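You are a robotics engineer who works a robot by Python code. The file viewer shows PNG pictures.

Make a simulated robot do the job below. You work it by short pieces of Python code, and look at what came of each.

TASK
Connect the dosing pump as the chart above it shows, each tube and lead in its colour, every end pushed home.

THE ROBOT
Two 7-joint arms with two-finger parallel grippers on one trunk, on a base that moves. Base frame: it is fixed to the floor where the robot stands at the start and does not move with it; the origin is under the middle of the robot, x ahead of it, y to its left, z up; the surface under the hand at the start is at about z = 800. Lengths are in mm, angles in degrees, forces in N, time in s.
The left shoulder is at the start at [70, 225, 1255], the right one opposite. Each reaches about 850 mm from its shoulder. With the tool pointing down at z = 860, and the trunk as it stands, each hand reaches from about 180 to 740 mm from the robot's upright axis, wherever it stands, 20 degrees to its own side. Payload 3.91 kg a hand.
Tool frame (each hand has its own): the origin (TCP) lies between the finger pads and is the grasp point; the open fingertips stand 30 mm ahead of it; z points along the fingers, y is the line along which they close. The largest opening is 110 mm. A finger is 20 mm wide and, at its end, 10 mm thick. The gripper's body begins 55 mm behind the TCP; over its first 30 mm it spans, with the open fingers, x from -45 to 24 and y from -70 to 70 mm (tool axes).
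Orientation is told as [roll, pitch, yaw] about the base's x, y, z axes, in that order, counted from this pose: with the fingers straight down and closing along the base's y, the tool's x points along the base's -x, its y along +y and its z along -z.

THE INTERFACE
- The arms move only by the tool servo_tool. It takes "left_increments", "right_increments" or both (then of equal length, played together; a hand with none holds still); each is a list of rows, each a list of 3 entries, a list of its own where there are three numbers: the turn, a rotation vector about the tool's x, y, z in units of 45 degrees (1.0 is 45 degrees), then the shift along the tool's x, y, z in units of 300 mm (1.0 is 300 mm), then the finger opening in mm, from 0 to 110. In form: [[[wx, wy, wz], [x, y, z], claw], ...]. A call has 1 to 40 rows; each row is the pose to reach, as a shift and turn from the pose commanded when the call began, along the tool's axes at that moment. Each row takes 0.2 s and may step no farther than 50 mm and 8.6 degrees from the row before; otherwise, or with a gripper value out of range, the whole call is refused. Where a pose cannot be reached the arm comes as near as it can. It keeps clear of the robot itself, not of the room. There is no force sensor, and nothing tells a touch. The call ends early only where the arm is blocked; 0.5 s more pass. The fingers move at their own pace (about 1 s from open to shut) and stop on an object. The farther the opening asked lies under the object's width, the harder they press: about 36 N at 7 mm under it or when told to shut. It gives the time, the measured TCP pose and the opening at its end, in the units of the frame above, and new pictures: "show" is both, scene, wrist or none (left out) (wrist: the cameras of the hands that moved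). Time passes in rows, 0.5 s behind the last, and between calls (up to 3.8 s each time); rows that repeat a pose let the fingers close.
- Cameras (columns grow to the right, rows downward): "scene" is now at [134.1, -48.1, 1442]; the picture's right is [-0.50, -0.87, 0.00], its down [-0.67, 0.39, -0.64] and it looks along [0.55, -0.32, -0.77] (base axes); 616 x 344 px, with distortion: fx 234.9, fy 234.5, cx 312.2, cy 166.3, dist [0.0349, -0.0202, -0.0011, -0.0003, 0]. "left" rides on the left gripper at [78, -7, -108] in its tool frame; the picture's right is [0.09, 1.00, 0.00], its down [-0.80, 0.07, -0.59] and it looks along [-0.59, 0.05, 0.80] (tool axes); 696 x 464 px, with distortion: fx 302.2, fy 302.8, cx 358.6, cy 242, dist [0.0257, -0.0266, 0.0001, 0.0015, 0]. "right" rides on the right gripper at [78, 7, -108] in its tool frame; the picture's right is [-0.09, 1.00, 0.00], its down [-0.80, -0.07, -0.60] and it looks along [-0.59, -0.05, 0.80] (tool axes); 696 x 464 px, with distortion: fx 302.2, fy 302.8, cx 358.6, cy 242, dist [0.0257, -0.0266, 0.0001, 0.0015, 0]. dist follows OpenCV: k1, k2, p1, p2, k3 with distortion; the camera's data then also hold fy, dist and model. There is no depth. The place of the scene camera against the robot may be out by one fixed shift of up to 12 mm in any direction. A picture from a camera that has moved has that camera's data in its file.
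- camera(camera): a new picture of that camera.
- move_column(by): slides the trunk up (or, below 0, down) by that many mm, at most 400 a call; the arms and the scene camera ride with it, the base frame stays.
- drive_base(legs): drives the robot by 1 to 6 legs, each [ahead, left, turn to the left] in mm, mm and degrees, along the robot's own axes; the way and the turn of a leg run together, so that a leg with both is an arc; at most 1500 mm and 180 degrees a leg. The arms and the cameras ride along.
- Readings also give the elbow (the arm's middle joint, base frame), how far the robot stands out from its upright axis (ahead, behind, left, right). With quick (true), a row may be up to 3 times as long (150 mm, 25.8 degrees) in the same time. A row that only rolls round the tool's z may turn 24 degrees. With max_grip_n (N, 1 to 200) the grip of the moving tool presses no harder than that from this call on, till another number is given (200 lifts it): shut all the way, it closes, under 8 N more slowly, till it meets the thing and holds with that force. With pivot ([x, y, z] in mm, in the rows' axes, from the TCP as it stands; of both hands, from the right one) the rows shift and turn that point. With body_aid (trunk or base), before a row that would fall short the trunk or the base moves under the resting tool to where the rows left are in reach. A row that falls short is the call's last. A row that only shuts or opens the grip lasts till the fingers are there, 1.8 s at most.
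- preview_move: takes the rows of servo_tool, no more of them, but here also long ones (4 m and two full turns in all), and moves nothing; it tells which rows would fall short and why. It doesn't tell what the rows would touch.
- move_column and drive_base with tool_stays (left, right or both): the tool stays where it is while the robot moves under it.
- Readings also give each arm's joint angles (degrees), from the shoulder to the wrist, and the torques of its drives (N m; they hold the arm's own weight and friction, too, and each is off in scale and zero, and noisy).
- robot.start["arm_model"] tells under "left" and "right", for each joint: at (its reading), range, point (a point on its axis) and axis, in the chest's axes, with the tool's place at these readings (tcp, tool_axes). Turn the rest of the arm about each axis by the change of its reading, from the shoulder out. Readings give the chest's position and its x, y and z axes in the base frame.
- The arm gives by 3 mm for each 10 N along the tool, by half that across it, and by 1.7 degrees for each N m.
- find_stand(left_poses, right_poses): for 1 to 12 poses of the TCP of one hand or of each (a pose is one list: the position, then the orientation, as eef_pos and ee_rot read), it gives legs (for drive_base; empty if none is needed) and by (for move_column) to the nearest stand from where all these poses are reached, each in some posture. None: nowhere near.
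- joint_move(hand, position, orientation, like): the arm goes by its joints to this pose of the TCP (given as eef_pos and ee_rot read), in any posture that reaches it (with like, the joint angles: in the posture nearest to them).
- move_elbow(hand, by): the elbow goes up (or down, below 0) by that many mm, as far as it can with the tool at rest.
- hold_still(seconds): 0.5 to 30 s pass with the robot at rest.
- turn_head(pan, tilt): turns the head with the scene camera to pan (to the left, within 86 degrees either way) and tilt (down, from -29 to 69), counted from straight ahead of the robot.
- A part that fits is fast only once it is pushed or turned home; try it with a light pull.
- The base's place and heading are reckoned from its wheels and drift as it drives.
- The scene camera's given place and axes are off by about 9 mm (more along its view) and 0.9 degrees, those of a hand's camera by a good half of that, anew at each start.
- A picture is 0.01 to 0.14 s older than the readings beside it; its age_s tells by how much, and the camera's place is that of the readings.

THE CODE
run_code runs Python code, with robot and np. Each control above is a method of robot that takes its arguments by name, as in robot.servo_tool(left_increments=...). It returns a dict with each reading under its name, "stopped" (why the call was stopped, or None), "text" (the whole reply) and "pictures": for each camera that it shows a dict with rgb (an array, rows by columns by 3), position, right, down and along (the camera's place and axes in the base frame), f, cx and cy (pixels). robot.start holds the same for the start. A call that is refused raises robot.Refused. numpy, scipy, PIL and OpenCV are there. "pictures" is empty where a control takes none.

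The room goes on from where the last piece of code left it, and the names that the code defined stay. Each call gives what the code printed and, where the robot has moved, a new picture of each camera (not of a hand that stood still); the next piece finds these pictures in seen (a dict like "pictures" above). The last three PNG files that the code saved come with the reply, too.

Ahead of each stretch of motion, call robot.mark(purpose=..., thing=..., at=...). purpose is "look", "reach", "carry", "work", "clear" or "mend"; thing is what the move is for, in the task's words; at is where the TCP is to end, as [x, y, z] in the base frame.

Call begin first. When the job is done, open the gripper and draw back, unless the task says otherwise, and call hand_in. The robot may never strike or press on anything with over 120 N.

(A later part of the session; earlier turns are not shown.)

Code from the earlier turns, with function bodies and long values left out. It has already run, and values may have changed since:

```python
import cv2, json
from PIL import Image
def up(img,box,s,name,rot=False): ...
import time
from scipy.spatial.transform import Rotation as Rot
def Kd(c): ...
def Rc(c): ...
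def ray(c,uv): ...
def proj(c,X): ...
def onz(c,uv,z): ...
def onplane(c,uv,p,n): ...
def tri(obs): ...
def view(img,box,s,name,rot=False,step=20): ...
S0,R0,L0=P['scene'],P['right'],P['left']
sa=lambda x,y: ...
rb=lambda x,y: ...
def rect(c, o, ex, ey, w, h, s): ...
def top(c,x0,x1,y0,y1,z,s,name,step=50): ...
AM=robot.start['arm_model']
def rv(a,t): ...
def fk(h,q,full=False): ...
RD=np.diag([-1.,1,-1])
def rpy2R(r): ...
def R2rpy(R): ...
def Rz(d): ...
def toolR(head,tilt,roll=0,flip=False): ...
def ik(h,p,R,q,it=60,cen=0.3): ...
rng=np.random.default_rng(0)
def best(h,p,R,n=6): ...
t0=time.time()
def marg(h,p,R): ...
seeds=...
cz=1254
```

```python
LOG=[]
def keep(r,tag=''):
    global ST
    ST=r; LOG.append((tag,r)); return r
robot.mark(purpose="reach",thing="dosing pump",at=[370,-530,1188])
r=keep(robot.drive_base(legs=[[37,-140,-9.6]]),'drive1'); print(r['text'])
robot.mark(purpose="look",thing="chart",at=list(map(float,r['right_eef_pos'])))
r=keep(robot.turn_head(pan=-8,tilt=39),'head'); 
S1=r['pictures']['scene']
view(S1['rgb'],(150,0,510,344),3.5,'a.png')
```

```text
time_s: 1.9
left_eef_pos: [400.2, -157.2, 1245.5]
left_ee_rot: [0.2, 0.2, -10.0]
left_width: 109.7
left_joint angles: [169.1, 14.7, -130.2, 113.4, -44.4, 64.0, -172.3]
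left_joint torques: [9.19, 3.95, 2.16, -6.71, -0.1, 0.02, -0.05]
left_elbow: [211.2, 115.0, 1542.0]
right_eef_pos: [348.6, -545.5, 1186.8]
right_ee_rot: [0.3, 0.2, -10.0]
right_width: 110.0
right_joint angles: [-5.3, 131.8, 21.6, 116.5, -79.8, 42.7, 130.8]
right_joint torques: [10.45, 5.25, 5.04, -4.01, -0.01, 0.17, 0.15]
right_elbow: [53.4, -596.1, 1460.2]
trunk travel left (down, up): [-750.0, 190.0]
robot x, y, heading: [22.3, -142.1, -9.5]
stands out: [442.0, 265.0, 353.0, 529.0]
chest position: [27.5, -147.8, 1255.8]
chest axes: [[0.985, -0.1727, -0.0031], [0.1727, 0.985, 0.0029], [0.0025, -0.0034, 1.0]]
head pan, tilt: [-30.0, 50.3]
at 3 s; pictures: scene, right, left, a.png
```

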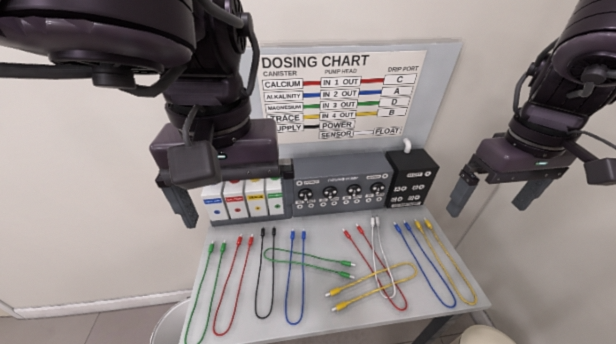

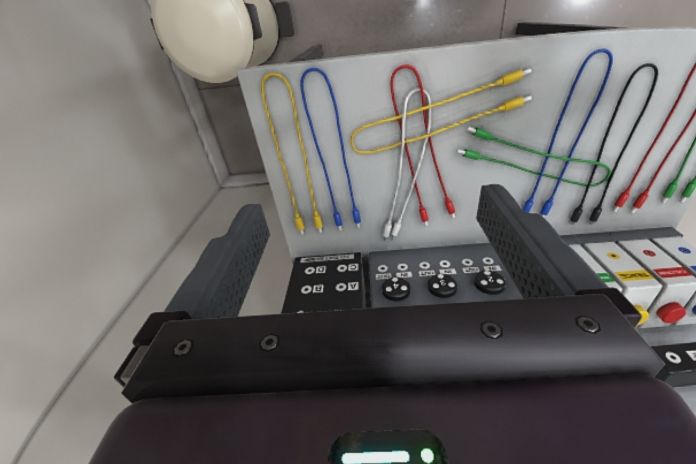

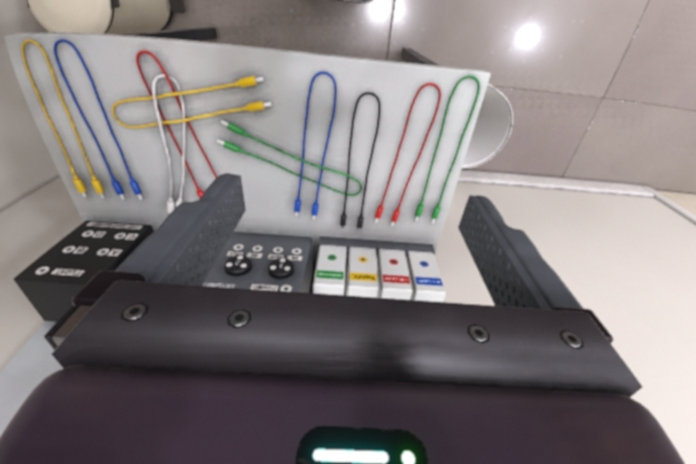

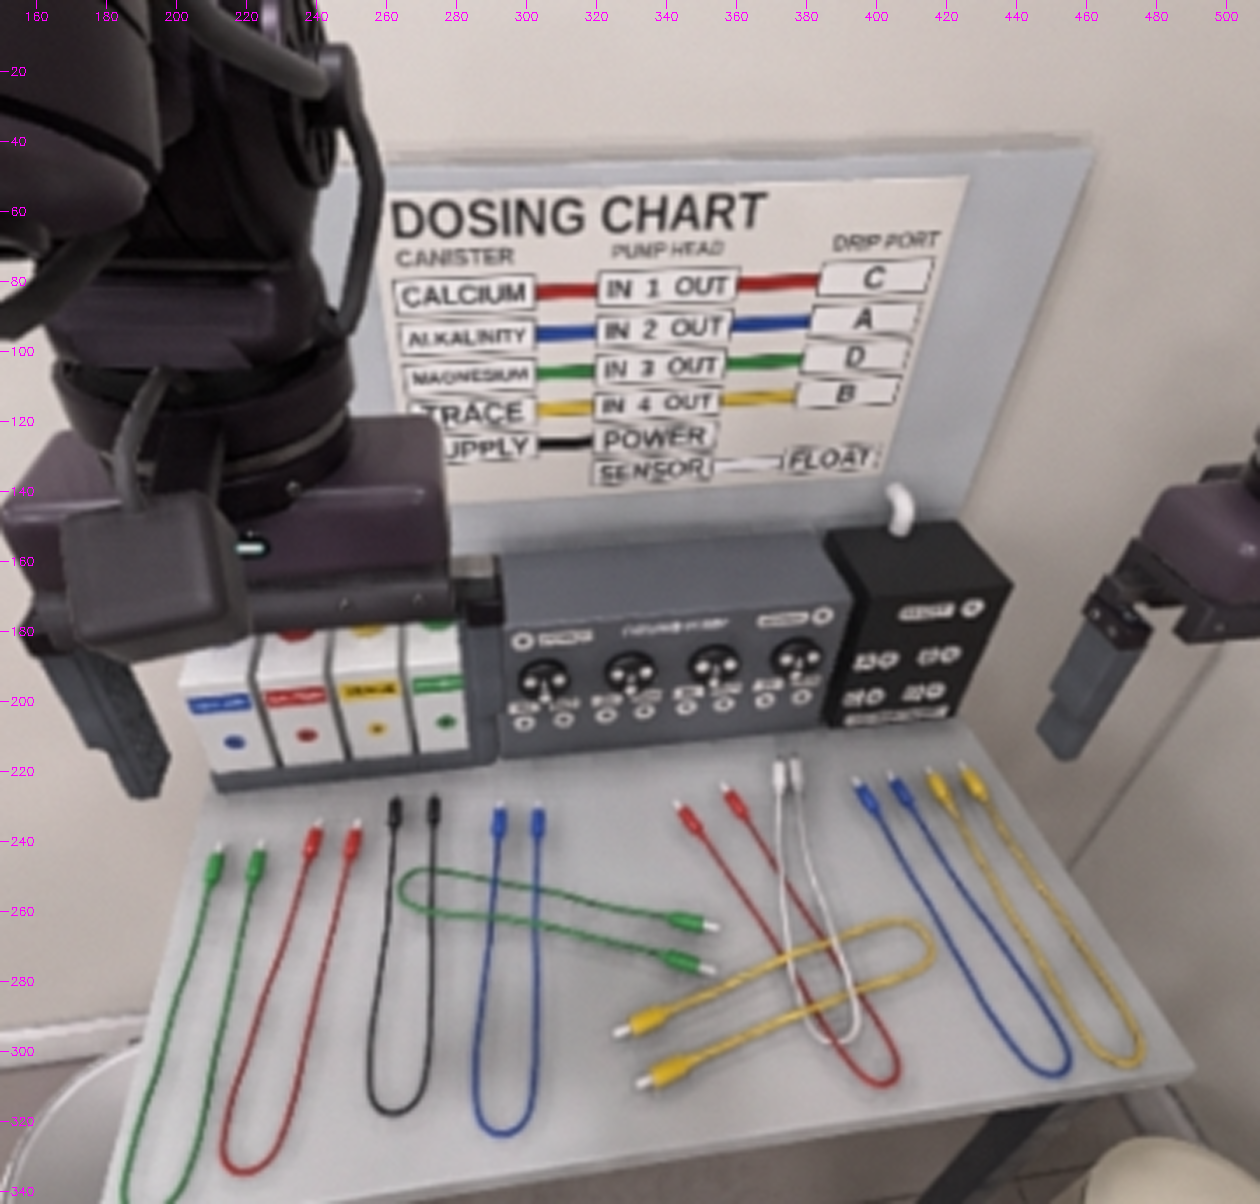

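```python
R1,L1=seen['right'],seen['left']
def grab(name,n=3):
    cs=[robot.camera(camera=name)['pictures'][name] for i in range(n)]
    c=dict(cs[-1]); c['rgb']=np.mean([k['rgb'].astype('f4') for k in cs],0).round().astype('u1'); return c
t0=time.time()
rr=robot.camera(camera='right'); print(rr.keys(), rr['text'][:600], time.time()-t0)
view(R1['rgb'],(260,190,696,390),3.2,'a.png')
view(L1['rgb'],(10,180,460,310),3.2,'b.png')
view(R1['rgb'],(330,40,696,250),3.8,'c.png')
```

```text
dict_keys(['stopped', 'text', 'taken', 'pictures']) taken 1.5360891819000244
at 3 s; pictures: a.png, b.png, c.png
```

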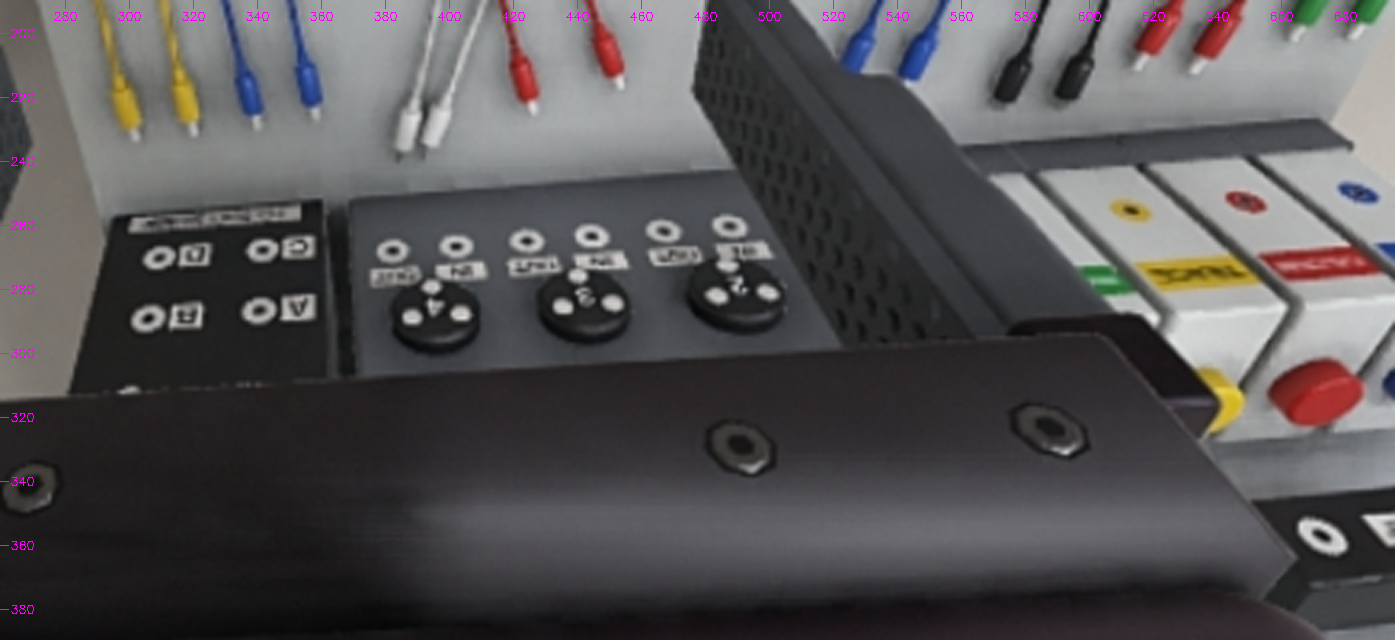

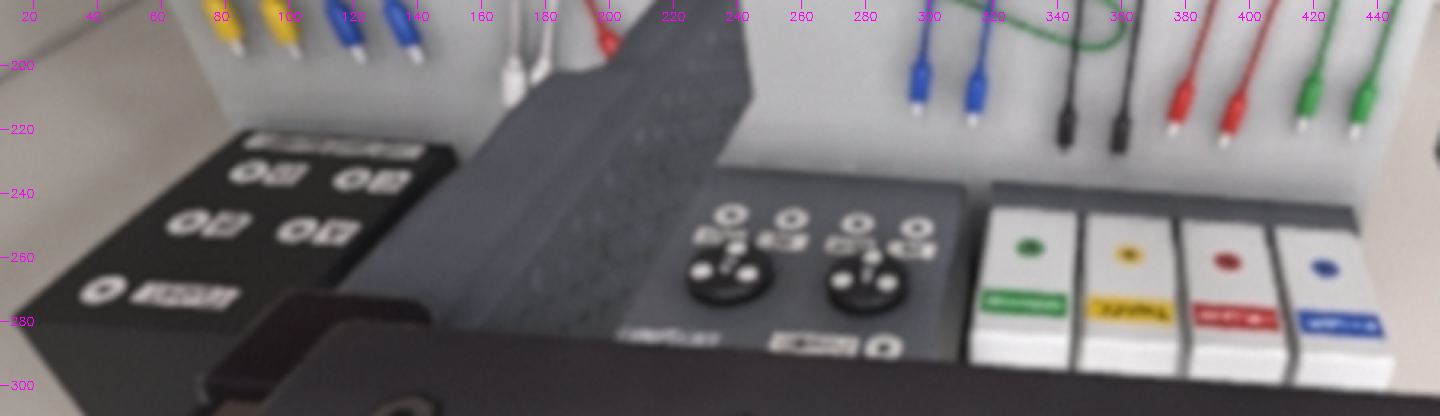

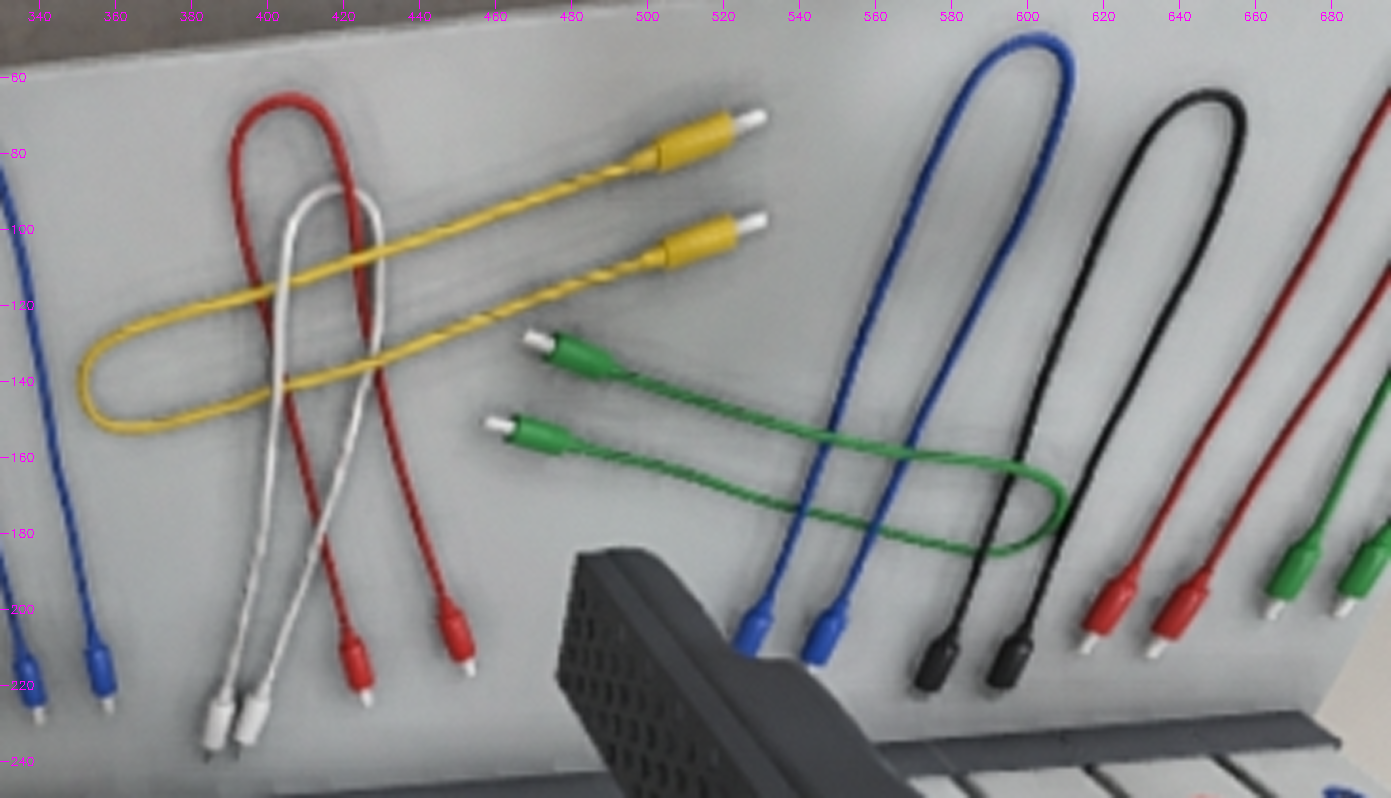

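```python
from scipy.optimize import least_squares
def vb(x0,y0,s): return lambda x,y:(x0+(x+.5)/s-.5,y0+(y+.5)/s-.5)
PICS={}  # id -> dict(c, cam, stand, obs)
def addpic(i,c,cam,stand,obs=None,f=None,sig=0.4):
    d=PICS.setdefault(i,dict(c=c,cam=cam,stand=stand,obs={},sig=sig))
    for k,v in (obs or {}).items(): d['obs'][k]=np.array(f(*v) if f else v,float)
addpic('R1',R1,'right',1,dict(D=(160,258),C=(263,249),B=(148,319),A=(259,311),OUT4=(392,250),IN4=(456,246),OUT3=(527,241),IN3=(592,236),OUT2=(664,231),IN2=(730,226),TRACE=(1131,210),CALC=(1246,202),ALK=(1358,193),SUPPLY=(1322,536)),vb(260,190,3.2))
addpic('L1',L1,'left',1,dict(D=(249,173),C=(354,180),B=(188,223),A=(297,232),FLOAT=(103,292),OUT2=(732,214),IN2=(792,218),OUT1=(858,223),IN1=(917,228),POWER=(883,347),MAG=(1030,247),TRACE=(1129,255),CALC=(1228,261),ALK=(1325,269)),vb(10,180,3.2))
addpic('S1',S1,'scene',1,dict(ALK=(235,742),CALC=(307,735),TRACE=(377,728),MAG=(446,722),IN1=(524,722),OUT1=(563,719),IN2=(606,715),OUT2=(644,711),IN3=(686,707),OUT3=(723,704),IN4=(765,700),OUT4=(801,697),POWER=(522,640),SENSOR=(823,616),A=(888,660),B=(950,654),C=(876,697),D=(935,691),FLOAT=(972,607)),vb(150,0,3.5))
addpic('S0',S0,'scene',0,dict(ALK=(157,615),CALC=(236,597),TRACE=(313,578),MAG=(386,561),IN1=(467,551),OUT1=(508,542),IN2=(551,531),OUT2=(589,522),IN3=(631,512),OUT3=(667,503),OUT4=(743,484),POWER=(462,455),SENSOR=(766,387),SUPPLY=(233,370)),sa)
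addpic('R0',R0,'right',0,dict(CALC=(356,150),TRACE=(437,155),MAG=(520,159),IN1=(619,176),OUT1=(668,178),IN2=(721,182),OUT2=(772,184),IN3=(827,186),OUT3=(877,189),IN4=(933,192),D=(1174,214),B=(1211,167),FLOAT=(1266,104)),rb)
addpic('L0',L0,'left',0,dict(OUT4=(66,750),IN4=(136,765),OUT3=(215,781),IN3=(286,795),OUT2=(367,811),IN2=(438,825),TRACE=(825,914),CALC=(935,936),ALK=(1041,956)),vb(0,0,3.5))
# plug body centres (p*)
addpic('R1',R1,'right',1,dict(pY1=(696,141),pY2=(702,240),pG1=(578,354),pG2=(537,435),pR3=(456,636),pR4=(357,668),pB3=(101,674),pK1=(1009,665),pK2=(936,667),pR1=(1178,614),pR2=(1110,608),pG4=(1292,574)),vb(330,40,3.8))
addpic('L0',L0,'left',0,dict(pY1=(397,235),pY2=(431,324),pG1=(358,387),pG2=(347,446),pR3=(340,614),pR4=(254,615),pR1=(966,783),pR2=(908,763),pG4=(1047,775),pG3=(1105,790),pB2=(610,697)),vb(0,0,3.5))
addpic('R0',R0,'right',0,dict(pY1=(683,624),pY2=(673,558),pG1=(740,496),pG2=(762,449),pR3=(800,325),pR4=(866,314),pB3=(1041,338),pK1=(455,259),pK2=(499,264),pB1=(570,290),pB2=(615,296)),rb)
addpic('L1',L1,'left',1,dict(pB2=(920,84),pB1=(976,94),pK2=(1067,130),pK1=(1121,135),pR2=(1181,105),pR1=(1233,116),pG4=(1310,100),pG3=(1363,106)),vb(10,180,3.2))
addpic('S1',S1,'scene',1,dict(pG3=(215,866),pG4=(256,861),pR1=(314,842),pR2=(353,841),pK1=(395,812),pK2=(434,811),pB1=(499,822),pB2=(537,823),pG2=(686,922),pG1=(683,962),pY2=(647,1020),pY1=(669,1072),pR3=(688,818),pR4=(736,802),pB3=(866,797)),vb(150,0,3.5))
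PHI=-9.6
TR=Rz(PHI)  # table axes in base
toT=lambda X:np.array(X,float)@TR
frT=lambda X:np.array(X,float)@TR.T
CAL={k:np.zeros(6) for k in('left','right','scene')}
STD={0:np.zeros(3),1:np.zeros(3)}
STC={0:np.zeros(3),1:np.array([22.3,-142.1,0])}
PTS={}
def corr(c,cam,stand=None,cal=None,sd=None,jit=None):
    cal=CAL[cam] if cal is None else cal
    R=Rc(c);p=np.array(c['position'],float)+R@cal[:3];R=R@Rot.from_rotvec(np.radians(cal[3:])).as_matrix()
    if jit is not None:
        p=p+jit[:3];R=Rot.from_rotvec(np.radians(jit[3:])).as_matrix()@R
    if stand is not None:
        s=STD[stand] if sd is None else sd;Z=Rz(s[2]);p=Z@(p-STC[stand])+STC[stand]+[s[0],s[1],0];R=Z@R
    d=dict(c);d.update(position=p,right=R[:,0],down=R[:,1],along=R[:,2]);return d
def fproj(c,X):
    Y=(np.atleast_2d(X)-c['position'])@np.stack([c['right'],c['down'],c['along']],1)
    x=Y[:,0]/Y[:,2];y=Y[:,1]/Y[:,2];r2=x*x+y*y;k1,k2,p1,p2,k3=c['dist'];f=1+k1*r2+k2*r2*r2
    return np.stack([c['f']*(x*f+2*p1*x*y+p2*(r2+2*x*x))+c['cx'],c['fy']*(y*f+p1*(r2+2*y*y)+2*p2*x*y)+c['cy']],1)
def BA(extra=None,ref=1,verbose=True):
    from collections import Counter
    cnt=Counter(k for d in PICS.values() for k in d['obs']);names=[k for k in cnt if cnt[k]>1]
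    for k in names:
        if k not in PTS: PTS[k]=tri([(corr(d['c'],d['cam'],d['stand']),d['obs'][k]) for d in PICS.values() if k in d['obs']])[0]
    cams=list(CAL);sts=[s for s in STD if s!=ref];ids=list(PICS)
    x0=np.concatenate([CAL[k] for k in cams]+[STD[s] for s in sts]+[PICS[i].get('jit',np.zeros(6)) for i in ids]+[PTS[k] for k in names])
    def un(x):
        n=0;cal={};sd={ref:STD[ref]};jt={};pt={}
        for k in cams: cal[k]=x[n:n+6];n+=6
        for s in sts: sd[s]=x[n:n+3];n+=3
        for i in ids: jt[i]=x[n:n+6];n+=6
        for k in names: pt[k]=x[n:n+3];n+=3
        return cal,sd,jt,pt
    def res(x,det=False):
        cal,sd,jt,pt=un(x);r=[];dd={}
        for i in ids:
            d=PICS[i];ks=[k for k in d['obs'] if k in pt]
            c=corr(d['c'],d['cam'],d['stand'],cal[d['cam']],sd[d['stand']],jt[i])
            if ks:
                e=fproj(c,np.array([pt[k] for k in ks]))-np.array([d['obs'][k] for k in ks]);dd[i]=(ks,e)
                r.append((e/np.array([[d['sig']*(2 if k[0]=='p' else 1)] for k in ks])).ravel())
            js=d.get('js',1.0);r.append(jt[i]/(np.array([1,1,1,.12,.12,.12])*js))
        for k in cams: r.append(cal[k]/(np.array([3,3,3,.35,.35,.35])*(2.2 if k=='scene' else 1)))
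        for s in sts: r.append(sd[s]/[10,10,.5])
        if extra: r.append(np.array(extra(pt,cal),float))
        return dd if det else np.concatenate(r)
    s=least_squares(res,x0,loss='soft_l1',f_scale=2,x_scale='jac',max_nfev=15)
    cal,sd,jt,pt=un(s.x);CAL.update(cal);STD.update(sd);PTS.update(pt)
    for i in ids: PICS[i]['jit']=jt[i]
    if verbose:
        for i,(ks,e) in res(s.x,True).items():
            n=np.linalg.norm(e,axis=1);print(i,'rms %.2f'%np.sqrt((n**2).mean()),'worst',ks[n.argmax()],'%.1f'%n.max(),'jit',np.round(jt[i],2).tolist())
        print({k:np.round(v,2).tolist() for k,v in CAL.items()},STD)
PUMP=['IN1','OUT1','IN2','OUT2','IN3','OUT3','IN4','OUT4'];BOT=['ALK','CALC','TRACE','MAG']
def ex1(pt,cal):
    r=[]
    pz=[pt[k][2] for k in pt if k[0]=='p'];r+=list((np.array(pz)-np.mean(pz))/0.7)
    for g in(PUMP,BOT,['A','B'],['C','D'],['POWER','SENSOR']):
        z=np.array([pt[k][2] for k in g]);r+=list((z-z.mean())/0.2)
    a=pt['IN1'][:2];d=pt['OUT4'][:2]-a;d=d/np.linalg.norm(d);n=np.array([-d[1],d[0]])
    for g in(PUMP+['POWER','SENSOR'],BOT,['A','B','C','D','FLOAT']):
        z=np.array([pt[k][:2]@n for k in g]);r+=list((z-z.mean())/0.2)
    return r
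t0=time.time();BA(ex1);print(time.time()-t0)
for k,v in PTS.items(): print(k,toT(v))
d=PTS['OUT4']-PTS['IN1'];print(np.degrees(np.arctan2(d[1],d[0]))+90)
for tag,rr,pp in(('start',robot.start,robot.start['pictures']),('now',ST,seen)):
  for h in('left','right'):
    Rt=rpy2R(rr[h+'_ee_rot']);print(tag,h,(pp[h]['position']-np.array(rr[h+'_eef_pos']))@Rt, np.round(Rt.T@Rc(pp[h]),3).tolist())
```

```text
R1 rms 0.73 worst pY1 1.8 jit [-1.46, 0.53, -0.82, 0.11, 0.11, 0.0]
L1 rms 0.65 worst FLOAT 1.5 jit [-0.32, 0.63, -0.17, 0.02, 0.05, 0.03]
S1 rms 0.48 worst FLOAT 1.4 jit [0.78, 0.47, 0.53, -0.03, -0.06, 0.19]
S0 rms 0.37 worst SENSOR 0.7 jit [0.05, -0.16, 0.2, 0.0, -0.03, -0.03]
R0 rms 0.91 worst FLOAT 3.0 jit [-0.65, -1.43, 0.52, -0.1, 0.02, -0.34]
L0 rms 0.73 worst pG1 1.6 jit [0.71, -0.11, -0.27, 0.01, -0.07, -0.03]
{'left': [0.31, -0.0, 0.52, -0.02, 0.01, 0.03], 'right': [-0.1, -1.4, -1.11, 0.13, 0.0, 0.29], 'scene': [-0.48, -0.8, 0.79, 0.06, -0.04, -0.41]} {0: array([ 0.3, -0.5, -0. ]), 1: array([0., 0., 0.])}
5.6103081703186035
D [ 725.7 -598.5  859.7]
C [ 727.1 -536.3  859.6]
B [ 725.7 -597.9  911.7]
A [ 727.1 -536.4  911.6]
OUT4 [ 731.4 -460.8  863. ]
IN4 [ 732.3 -423.4  863. ]
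OUT3 [ 733.3 -381.9  863. ]
IN3 [ 734.1 -344.8  862.9]
OUT2 [ 735.  -303.4  862.8]
IN2 [ 735.7 -265.8  862.8]
TRACE [736.8 -49.9 872.9]
CALC [738.3  13.9 872.8]
ALK [739.8  78.  872.7]
SUPPLY [ 810.9  -33.6 1031.4]
pY1 [ 438.9 -260.1  812. ]
pY2 [ 474.5 -251.2  812.1]
pG1 [ 514.1 -291.2  811.8]
pG2 [ 546.4 -303.7  811.7]
pR3 [ 643.7 -329.4  811.4]
pR4 [ 656.2 -377.4  811.5]
pB3 [ 645.8 -502.8  811.5]
pK1 [687.2 -59.9 811.3]
pK2 [684.8 -95.5 811.4]
pR1 [667.3  12.3 811.2]
pR2 [661.3 -22.4 811.3]
pG4 [651.   59.4 811.1]
FLOAT [ 725.4 -595.4  976. ]
OUT1 [ 737.  -224.8  862.7]
IN1 [ 738.  -186.8  862.8]
POWER [ 738.  -188.7  967.7]
MAG [ 735.3 -113.7  872.9]
pB2 [ 659.  -190.   811.6]
pB1 [ 662.8 -154.9  811.6]
pG3 [652.5  95.2 811.4]
SENSOR [ 731.3 -462.2  967.6]
-10.974463374484515
start left [  77.2   -6.3 -108.3] [[0.087, -0.801, -0.593], [0.996, 0.071, 0.05], [0.002, -0.595, 0.804]]
start right [  80.3    5.2 -107.7] [[-0.089, -0.8, -0.593], [0.996, -0.071, -0.053], [0.001, -0.595, 0.804]]
now left [  76.5   -5.7 -108.9] [[0.087, -0.801, -0.592], [0.996, 0.07, 0.052], [-0.001, -0.594, 0.804]]
now right [  75.9    4.2 -109.4] [[-0.089, -0.801, -0.592], [0.996, -0.072, -0.053], [0.0, -0.594, 0.805]]
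at 3 s; pictures: none, as the robot has not moved
```

```python
PHI=-10.8;TR=Rz(PHI)
MOUNT={}
for h,sg in(('left',1),('right',-1)):
    M=np.array([[0.0884*sg,-0.801,-0.5925],[0.996,0.071*sg,0.0526*sg],[0,-0.5948,0.804]]);u,s,vt=np.linalg.svd(M)
    MOUNT[h]=(np.array([78,-7.*sg,-108]),u@vt)
def toolcam(h,c,cal=True):
    p,R=MOUNT[h];d=dict(c);d.update(position=p,right=R[:,0],down=R[:,1],along=R[:,2])
    return corr(d,h) if cal else d
def draw(img,box,s,name,pts=None,lines=None,step=20,gam=1.0):
    x0,y0,x1,y1=box
    im=img if gam==1 else (255*(img/255.)**gam).astype('u1')
    c=cv2.resize(im[y0:y1,x0:x1],None,fx=s,fy=s,interpolation=cv2.INTER_CUBIC).copy()
    f=lambda p:(int(round((p[0]-x0+.5)*s-.5)),int(round((p[1]-y0+.5)*s-.5)))
    for x in range((x0//step+1)*step,x1,step):
        X=int((x-x0+.5)*s); cv2.line(c,(X,0),(X,8),(255,0,255),1); cv2.putText(c,str(x),(X-12,20),0,0.4,(255,0,255),1)
    for y in range((y0//step+1)*step,y1,step):
        Y=int((y-y0+.5)*s); cv2.line(c,(0,Y),(8,Y),(255,0,255),1); cv2.putText(c,str(y),(10,Y+4),0,0.4,(255,0,255),1)
    for p in (pts if pts is not None else []): cv2.drawMarker(c,f(p),(0,255,255),0,9,1)
    for L in (lines or []):
        for a,b in zip(L[:-1],L[1:]): cv2.line(c,f(a),f(b),(0,255,255),1,cv2.LINE_AA)
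    if name: Image.fromarray(c).save(name)
    return c
def fingerlines(h,c,w):
    tc=toolcam(h,c);out=[]
    for sg in(1,-1):
        y=sg*w/2
        out.append(fproj(tc,np.array([[10,y,0],[10,y,30],[-10,y,30],[-10,y,0]],float)))
        out.append(fproj(tc,np.array([[10,y,30],[10,y+10*sg,30],[10,y+10*sg,10]],float)))
    return out
for h,n in(('left','a.png'),('right','b.png')):
    c=grab(h,4)
    a=draw(c['rgb'],(170,160,290,300),6,None,lines=fingerlines(h,c,110),gam=0.6);b=draw(c['rgb'],(440,160,560,300),6,None,lines=fingerlines(h,c,110),gam=0.6)
    Image.fromarray(np.hstack([a,b])).save(n)
```

```text
at 3 s; pictures: a.png, b.png
```

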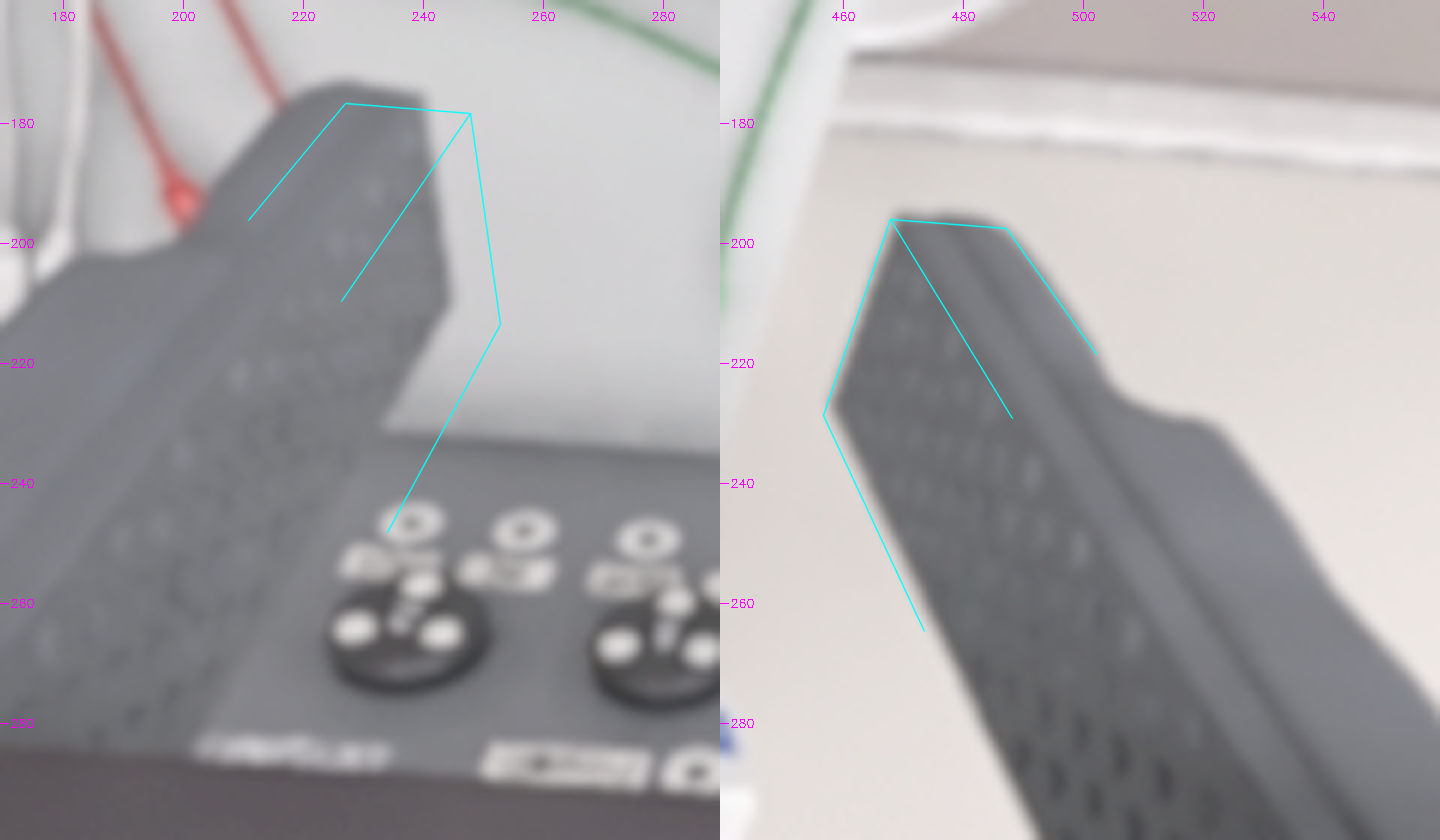

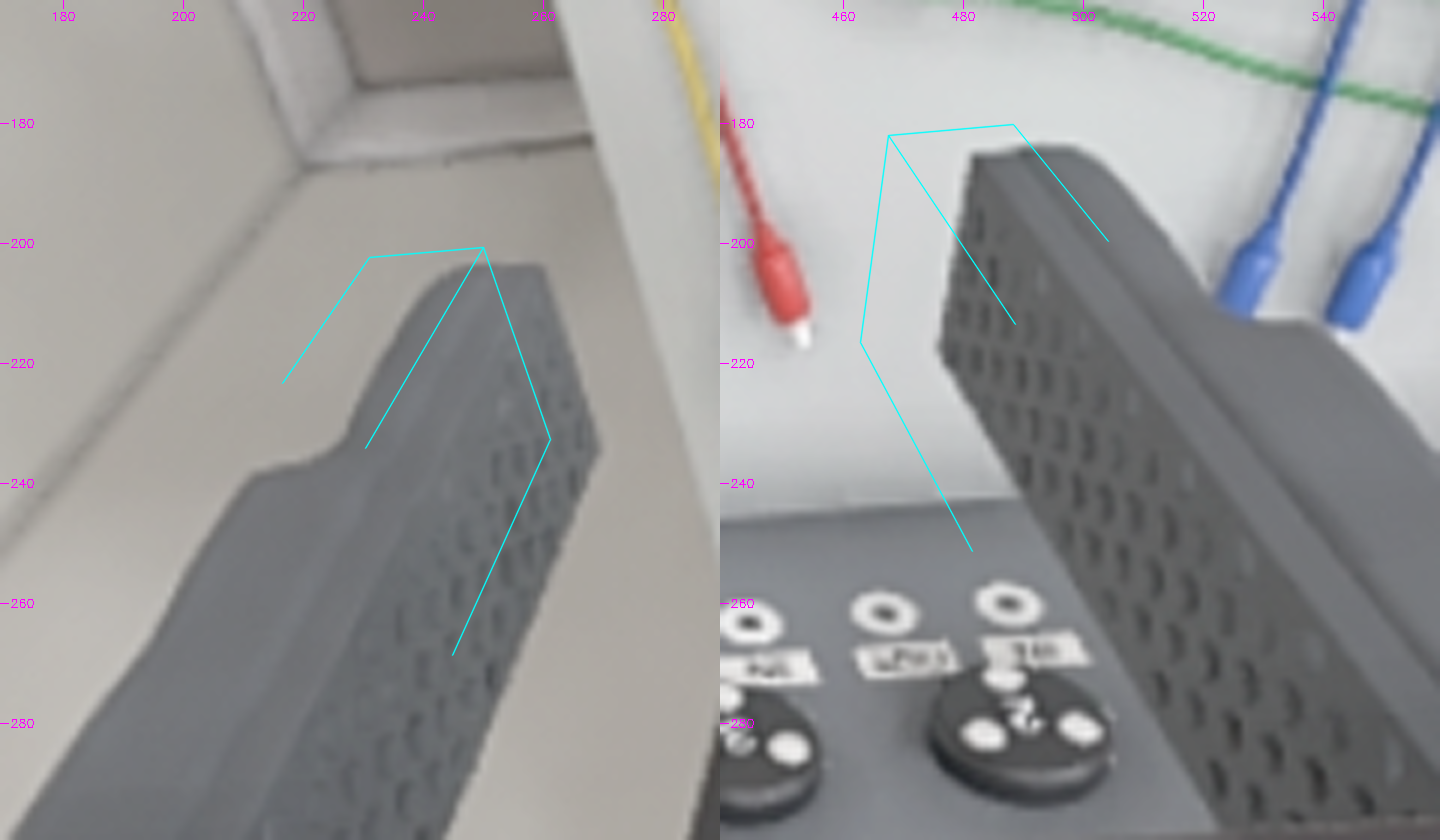

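```python
GL,GR=grab('left',4),grab('right',4)
rows=[]
for c,ps in((GL,[(134,312),(238,318),(478,333),(572,339)]),(GR,[(182,347),(268,342),(491,330),(588,324)])):
    rows.append(np.hstack([draw(c['rgb'],(x-17,y-17,x+18,y+18),10,None,pts=[(x,y)],step=1000,gam=0.6) for x,y in ps]))
Image.fromarray(np.vstack(rows)).save('a.png')
```

```text
at 3 s; pictures: a.png
```

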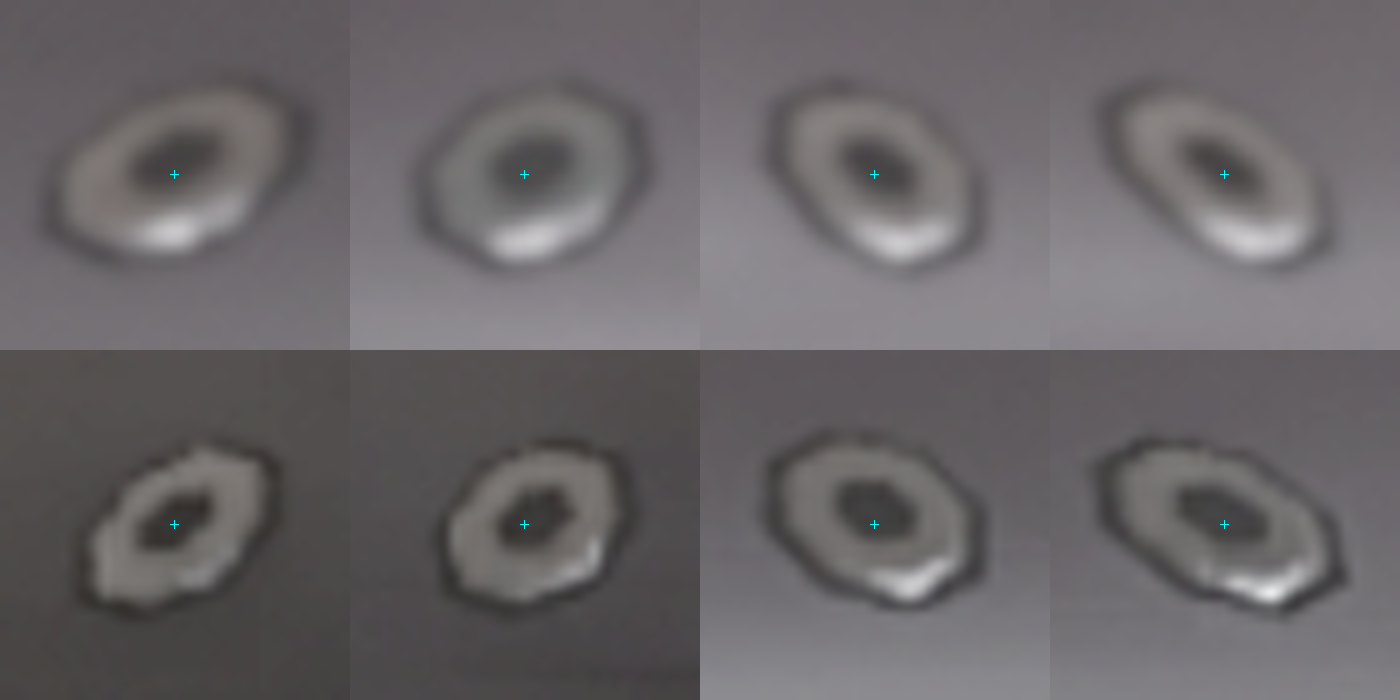

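```python
AUX=np.array([24,-55,30,55,1.0,0,10.])  # screw x,z,y1,y2, finger gap extra, dz, half width
f1=vb(170,160,6);f2=lambda x,y:vb(440,160,6)(x-720,y)
TOBS={'left':[(110,10,-1,f1(423,94)),(110,-10,-1,f1(452,300)),(110,10,1,f2(897,212)),(110,-10,1,f2(833,403))],
      'right':[(110,10,-1,f1(544,266)),(110,-10,-1,f1(601,452)),(110,10,1,f2(973,154)),(110,-10,1,f2(939,352))]}
SCR={'left':[(134.1,310.9),(238.7,317.3),(478.2,332.2),(571.7,338.3)],'right':[(182.1,346.7),(268.9,341.3),(491.2,328.5),(587.8,323.2)]}
TC0={'left':toolcam('left',GL,False),'right':toolcam('right',GR,False)}
def toolres(cal,aux):
    r=[]
    for h in('left','right'):
        tc=corr(TC0[h],h,None,cal[h])
        X=np.array([[aux[0],y,aux[1]] for y in(-aux[3],-aux[2],aux[2],aux[3])])
        r.append(((fproj(tc,X)-SCR[h])/0.4).ravel())
        X=np.array([[np.sign(x)*aux[6],s*(w/2+aux[4]),30+aux[5]] for w,x,s,uv in TOBS[h]])
        r.append(((fproj(tc,X)-np.array([o[3] for o in TOBS[h]]))/0.5).ravel())
    r.append([(aux[0]-24)/5,(aux[1]+55)/10,aux[4]/1.5,aux[5]/0.7,(aux[6]-10)/0.7])
    return np.concatenate(r)
def BA(extra=None,ref=1,verbose=True,nfev=15):
    global AUX
    from collections import Counter
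    from scipy.sparse import lil_matrix
    cnt=Counter(k for d in PICS.values() for k in d['obs']);names=[k for k in cnt if cnt[k]>1]
    for k in names:
        if k not in PTS: PTS[k]=tri([(corr(d['c'],d['cam'],d['stand']),d['obs'][k]) for d in PICS.values() if k in d['obs']])[0]
    cams=list(CAL);sts=[s for s in STD if s!=ref];ids=list(PICS)
    x0=np.concatenate([AUX]+[CAL[k] for k in cams]+[STD[s] for s in sts]+[PICS[i].get('jit',np.zeros(6)) for i in ids]+[PTS[k] for k in names])
    def un(x):
        n=len(AUX);cal={};sd={ref:STD[ref]};jt={};pt={}
        for k in cams: cal[k]=x[n:n+6];n+=6
        for s in sts: sd[s]=x[n:n+3];n+=3
        for i in ids: jt[i]=x[n:n+6];n+=6
        for k in names: pt[k]=x[n:n+3];n+=3
        return cal,sd,jt,pt,x[:len(AUX)]
    cache={}
    def res(x,det=False):
        cal,sd,jt,pt,aux=un(x);r=[];dd={}
        for i in ids:
            d=PICS[i];ks=[k for k in d['obs'] if k in pt]
            key=np.r_[cal[d['cam']],sd[d['stand']],jt[i]].tobytes()
            if cache.get(i,(None,))[0]!=key: cache[i]=(key,corr(d['c'],d['cam'],d['stand'],cal[d['cam']],sd[d['stand']],jt[i]))
            c=cache[i][1]
            if ks:
                e=fproj(c,np.array([pt[k] for k in ks]))-np.array([d['obs'][k] for k in ks]);dd[i]=(ks,e)
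                r.append((e/np.array([[d['sig']*(2.5 if k[0]=='p' else 1)] for k in ks])).ravel())
            js=d.get('js',1.0);r.append(jt[i]/(np.array([1,1,1,.12,.12,.12])*js))
        for k in cams: r.append(cal[k]/(np.array([3,3,3,.35,.35,.35])*(2.2 if k=='scene' else 1)))
        for s in sts: r.append(sd[s]/[10,10,.5])
        r.append(toolres(cal,aux))
        if extra: r.append(np.array(extra(pt,cal),float))
        return dd if det else np.concatenate(r)
    s=least_squares(res,x0,loss='soft_l1',f_scale=2,x_scale='jac',max_nfev=nfev)
    cal,sd,jt,pt,AUX=un(s.x);CAL.update(cal);STD.update(sd);PTS.update(pt)
    for i in ids: PICS[i]['jit']=jt[i]
    if verbose:
        for i,(ks,e) in res(s.x,True).items():
            n=np.linalg.norm(e,axis=1);print(i,'rms %.2f'%np.sqrt((n**2).mean()),'worst',ks[n.argmax()],'%.1f'%n.max(),'jit',np.round(jt[i],2).tolist())
        print({k:np.round(v,2).tolist() for k,v in CAL.items()},STD,'aux',np.round(AUX,2).tolist());print('tool res',toolres(CAL,AUX))
BA(ex1,nfev=30)
for k in ['ALK','MAG','IN1','OUT4','POWER','C','D','B','FLOAT','SUPPLY','pR3','pR4','pR1','pY1']: print(k,toT(PTS[k]))
d=PTS['OUT4']-PTS['IN1'];print(np.degrees(np.arctan2(d[1],d[0]))+90)
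```

```text
R1 rms 0.39 worst pY2 0.9 jit [-0.18, -0.0, 0.04, 0.07, -0.02, -0.0]
L1 rms 0.29 worst pK2 0.6 jit [-0.21, -0.12, -0.41, 0.03, 0.04, -0.04]
S1 rms 0.35 worst pY1 1.0 jit [0.37, 0.11, 0.15, -0.03, -0.07, 0.07]
S0 rms 0.16 worst POWER 0.3 jit [-0.39, -0.02, -0.06, 0.03, 0.07, -0.06]
R0 rms 0.44 worst pK2 1.0 jit [0.51, 0.01, 0.49, -0.04, -0.09, 0.02]
L0 rms 0.39 worst pR4 0.8 jit [-0.1, 0.01, -0.2, -0.01, 0.02, -0.02]
{'left': [1.5, 0.67, 4.15, -0.07, 0.14, -0.27], 'right': [-6.74, -3.01, -1.11, -0.01, 0.24, 0.17], 'scene': [-0.5, -1.03, -0.34, 0.17, -0.28, -0.71]} {0: array([ 1.8,  1.1, -0.3]), 1: array([0., 0., 0.])} aux [23.9, -64.54, 25.06, 45.66, 1.0, -0.08, 9.55]
tool res [-0.1  0.2 -0.1  0.1  0.2 -0.  -0.1 -0.5 -0.  -0.1  0.7  0.5  0.6  0.  -0.5  0.3 -0.   0.1  0.1  0.4 -0.2  0.2 -0.1 -0.5 -0.3 -0.2  0.2 -1.4  0.2  0.5  0.4
  0.1 -0.  -1.   0.7 -0.1 -0.6]
ALK [741.5  96.2 868.9]
MAG [744.9 -96.3 868.9]
IN1 [ 746.6 -170.7  856.2]
OUT4 [ 751.7 -449.4  856.1]
POWER [ 746.6 -171.7  964.1]
C [ 753.  -528.1  846.5]
D [ 754.2 -592.7  846.6]
B [ 754.2 -592.6  899.2]
FLOAT [ 754.3 -595.6  959.2]
SUPPLY [ 817.9  -13.6 1029.7]
pR3 [ 656.5 -317.3  805.8]
pR4 [ 670.4 -365.6  805.8]
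pR1 [671.4  28.6 805.9]
pY1 [ 447.6 -252.3  806.1]
-9.755351377484985
at 3 s; pictures: none, as the robot has not moved
```

```python
PHI=-9.75;TR=Rz(PHI);STAND=1
def topT(c,a0,a1,b0,b1,z,s,name=None,step=50,pts=None,gam=1):
    im=rect(c,frT([a1,b1,z]),frT([0,-1,0]),frT([-1,0,0]),b1-b0,a1-a0,s).copy()
    if gam!=1: im=(255*(im/255.)**gam).astype('u1')
    for x in range(int(np.ceil(a0/step))*step,int(a1),step):
        cv2.putText(im,str(x),(4,int((a1-x)*s)+4),0,0.45,(255,0,255),1)
        for y in range(int(np.ceil(b0/step))*step,int(b1),step):
            cv2.drawMarker(im,(int(round((b1-y)*s)),int(round((a1-x)*s))),(255,0,255),0,5,1)
    for y in range(int(np.ceil(b0/step))*step,int(b1),step):
        cv2.putText(im,str(y),(int((b1-y)*s)-15,14),0,0.45,(255,0,255),1)
    for p in (pts or []): cv2.drawMarker(im,(int(round((b1-p[1])*s)),int(round((a1-p[0])*s))),(0,255,255),0,9,1)
    if name: Image.fromarray(im).save(name)
    return im
cR=corr(GR,'right');cL=corr(GL,'left')
topT(cR,380,760,-680,150,806,1.7,'a.png')
topT(cR,620,740,-520,-290,806,6,'b.png',step=20)
topT(cR,420,590,-350,-200,806,6,'c.png',step=20)
for k,v in PTS.items(): print(k,toT(v),end='; ')
print(toT([27.5,-147.8,0]))
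```

```text
D [ 743.2 -606.4  846.6]; C [ 743.2 -541.8  846.5]; B [ 743.2 -606.4  899.2]; A [ 743.2 -542.4  899.2]; OUT4 [ 743.3 -463.1  856.1]; IN4 [ 743.4 -424.8  856.2]; OUT3 [ 743.4 -382.6  856.2]; IN3 [ 743.4 -344.7  856.2]; OUT2 [ 743.3 -302.4  856.1]; IN2 [ 743.3 -264.2  856.1]; TRACE [743.  -45.7 868.9]; CALC [743.1  18.4 868.9]; ALK [743.1  82.6 868.9]; SUPPLY [ 817.5  -28.6 1029.7]; pY1 [ 442.9 -260.5  806.1]; pY2 [ 478.9 -251.1  806.2]; pG1 [ 519.1 -291.6  806. ]; pG2 [ 551.9 -304.   805.9]; pR3 [ 650.6 -329.3  805.8]; pR4 [ 663.6 -377.8  805.8]; pB3 [ 653.5 -505.2  806. ]; pK1 [692.6 -56.2 805.9]; pK2 [690.5 -92.1 805.9]; pR1 [671.8  16.3 805.9]; pR2 [666.2 -18.7 806. ]; pG4 [655.   63.7 805.9]; FLOAT [ 743.2 -609.3  959.2]; OUT1 [ 743.4 -222.4  856.2]; IN1 [ 743.4 -184.3  856.2]; POWER [ 743.4 -185.3  964.1]; MAG [ 743.  -109.9  868.9]; pB2 [ 665.4 -187.8  805.9]; pB1 [ 668.9 -152.3  805.9]; pG3 [656.5  99.5 805.9]; SENSOR [ 743.3 -463.   964.1]; [  52.1 -141.     0. ]
at 3 s; pictures: a.png, b.png, c.png
```

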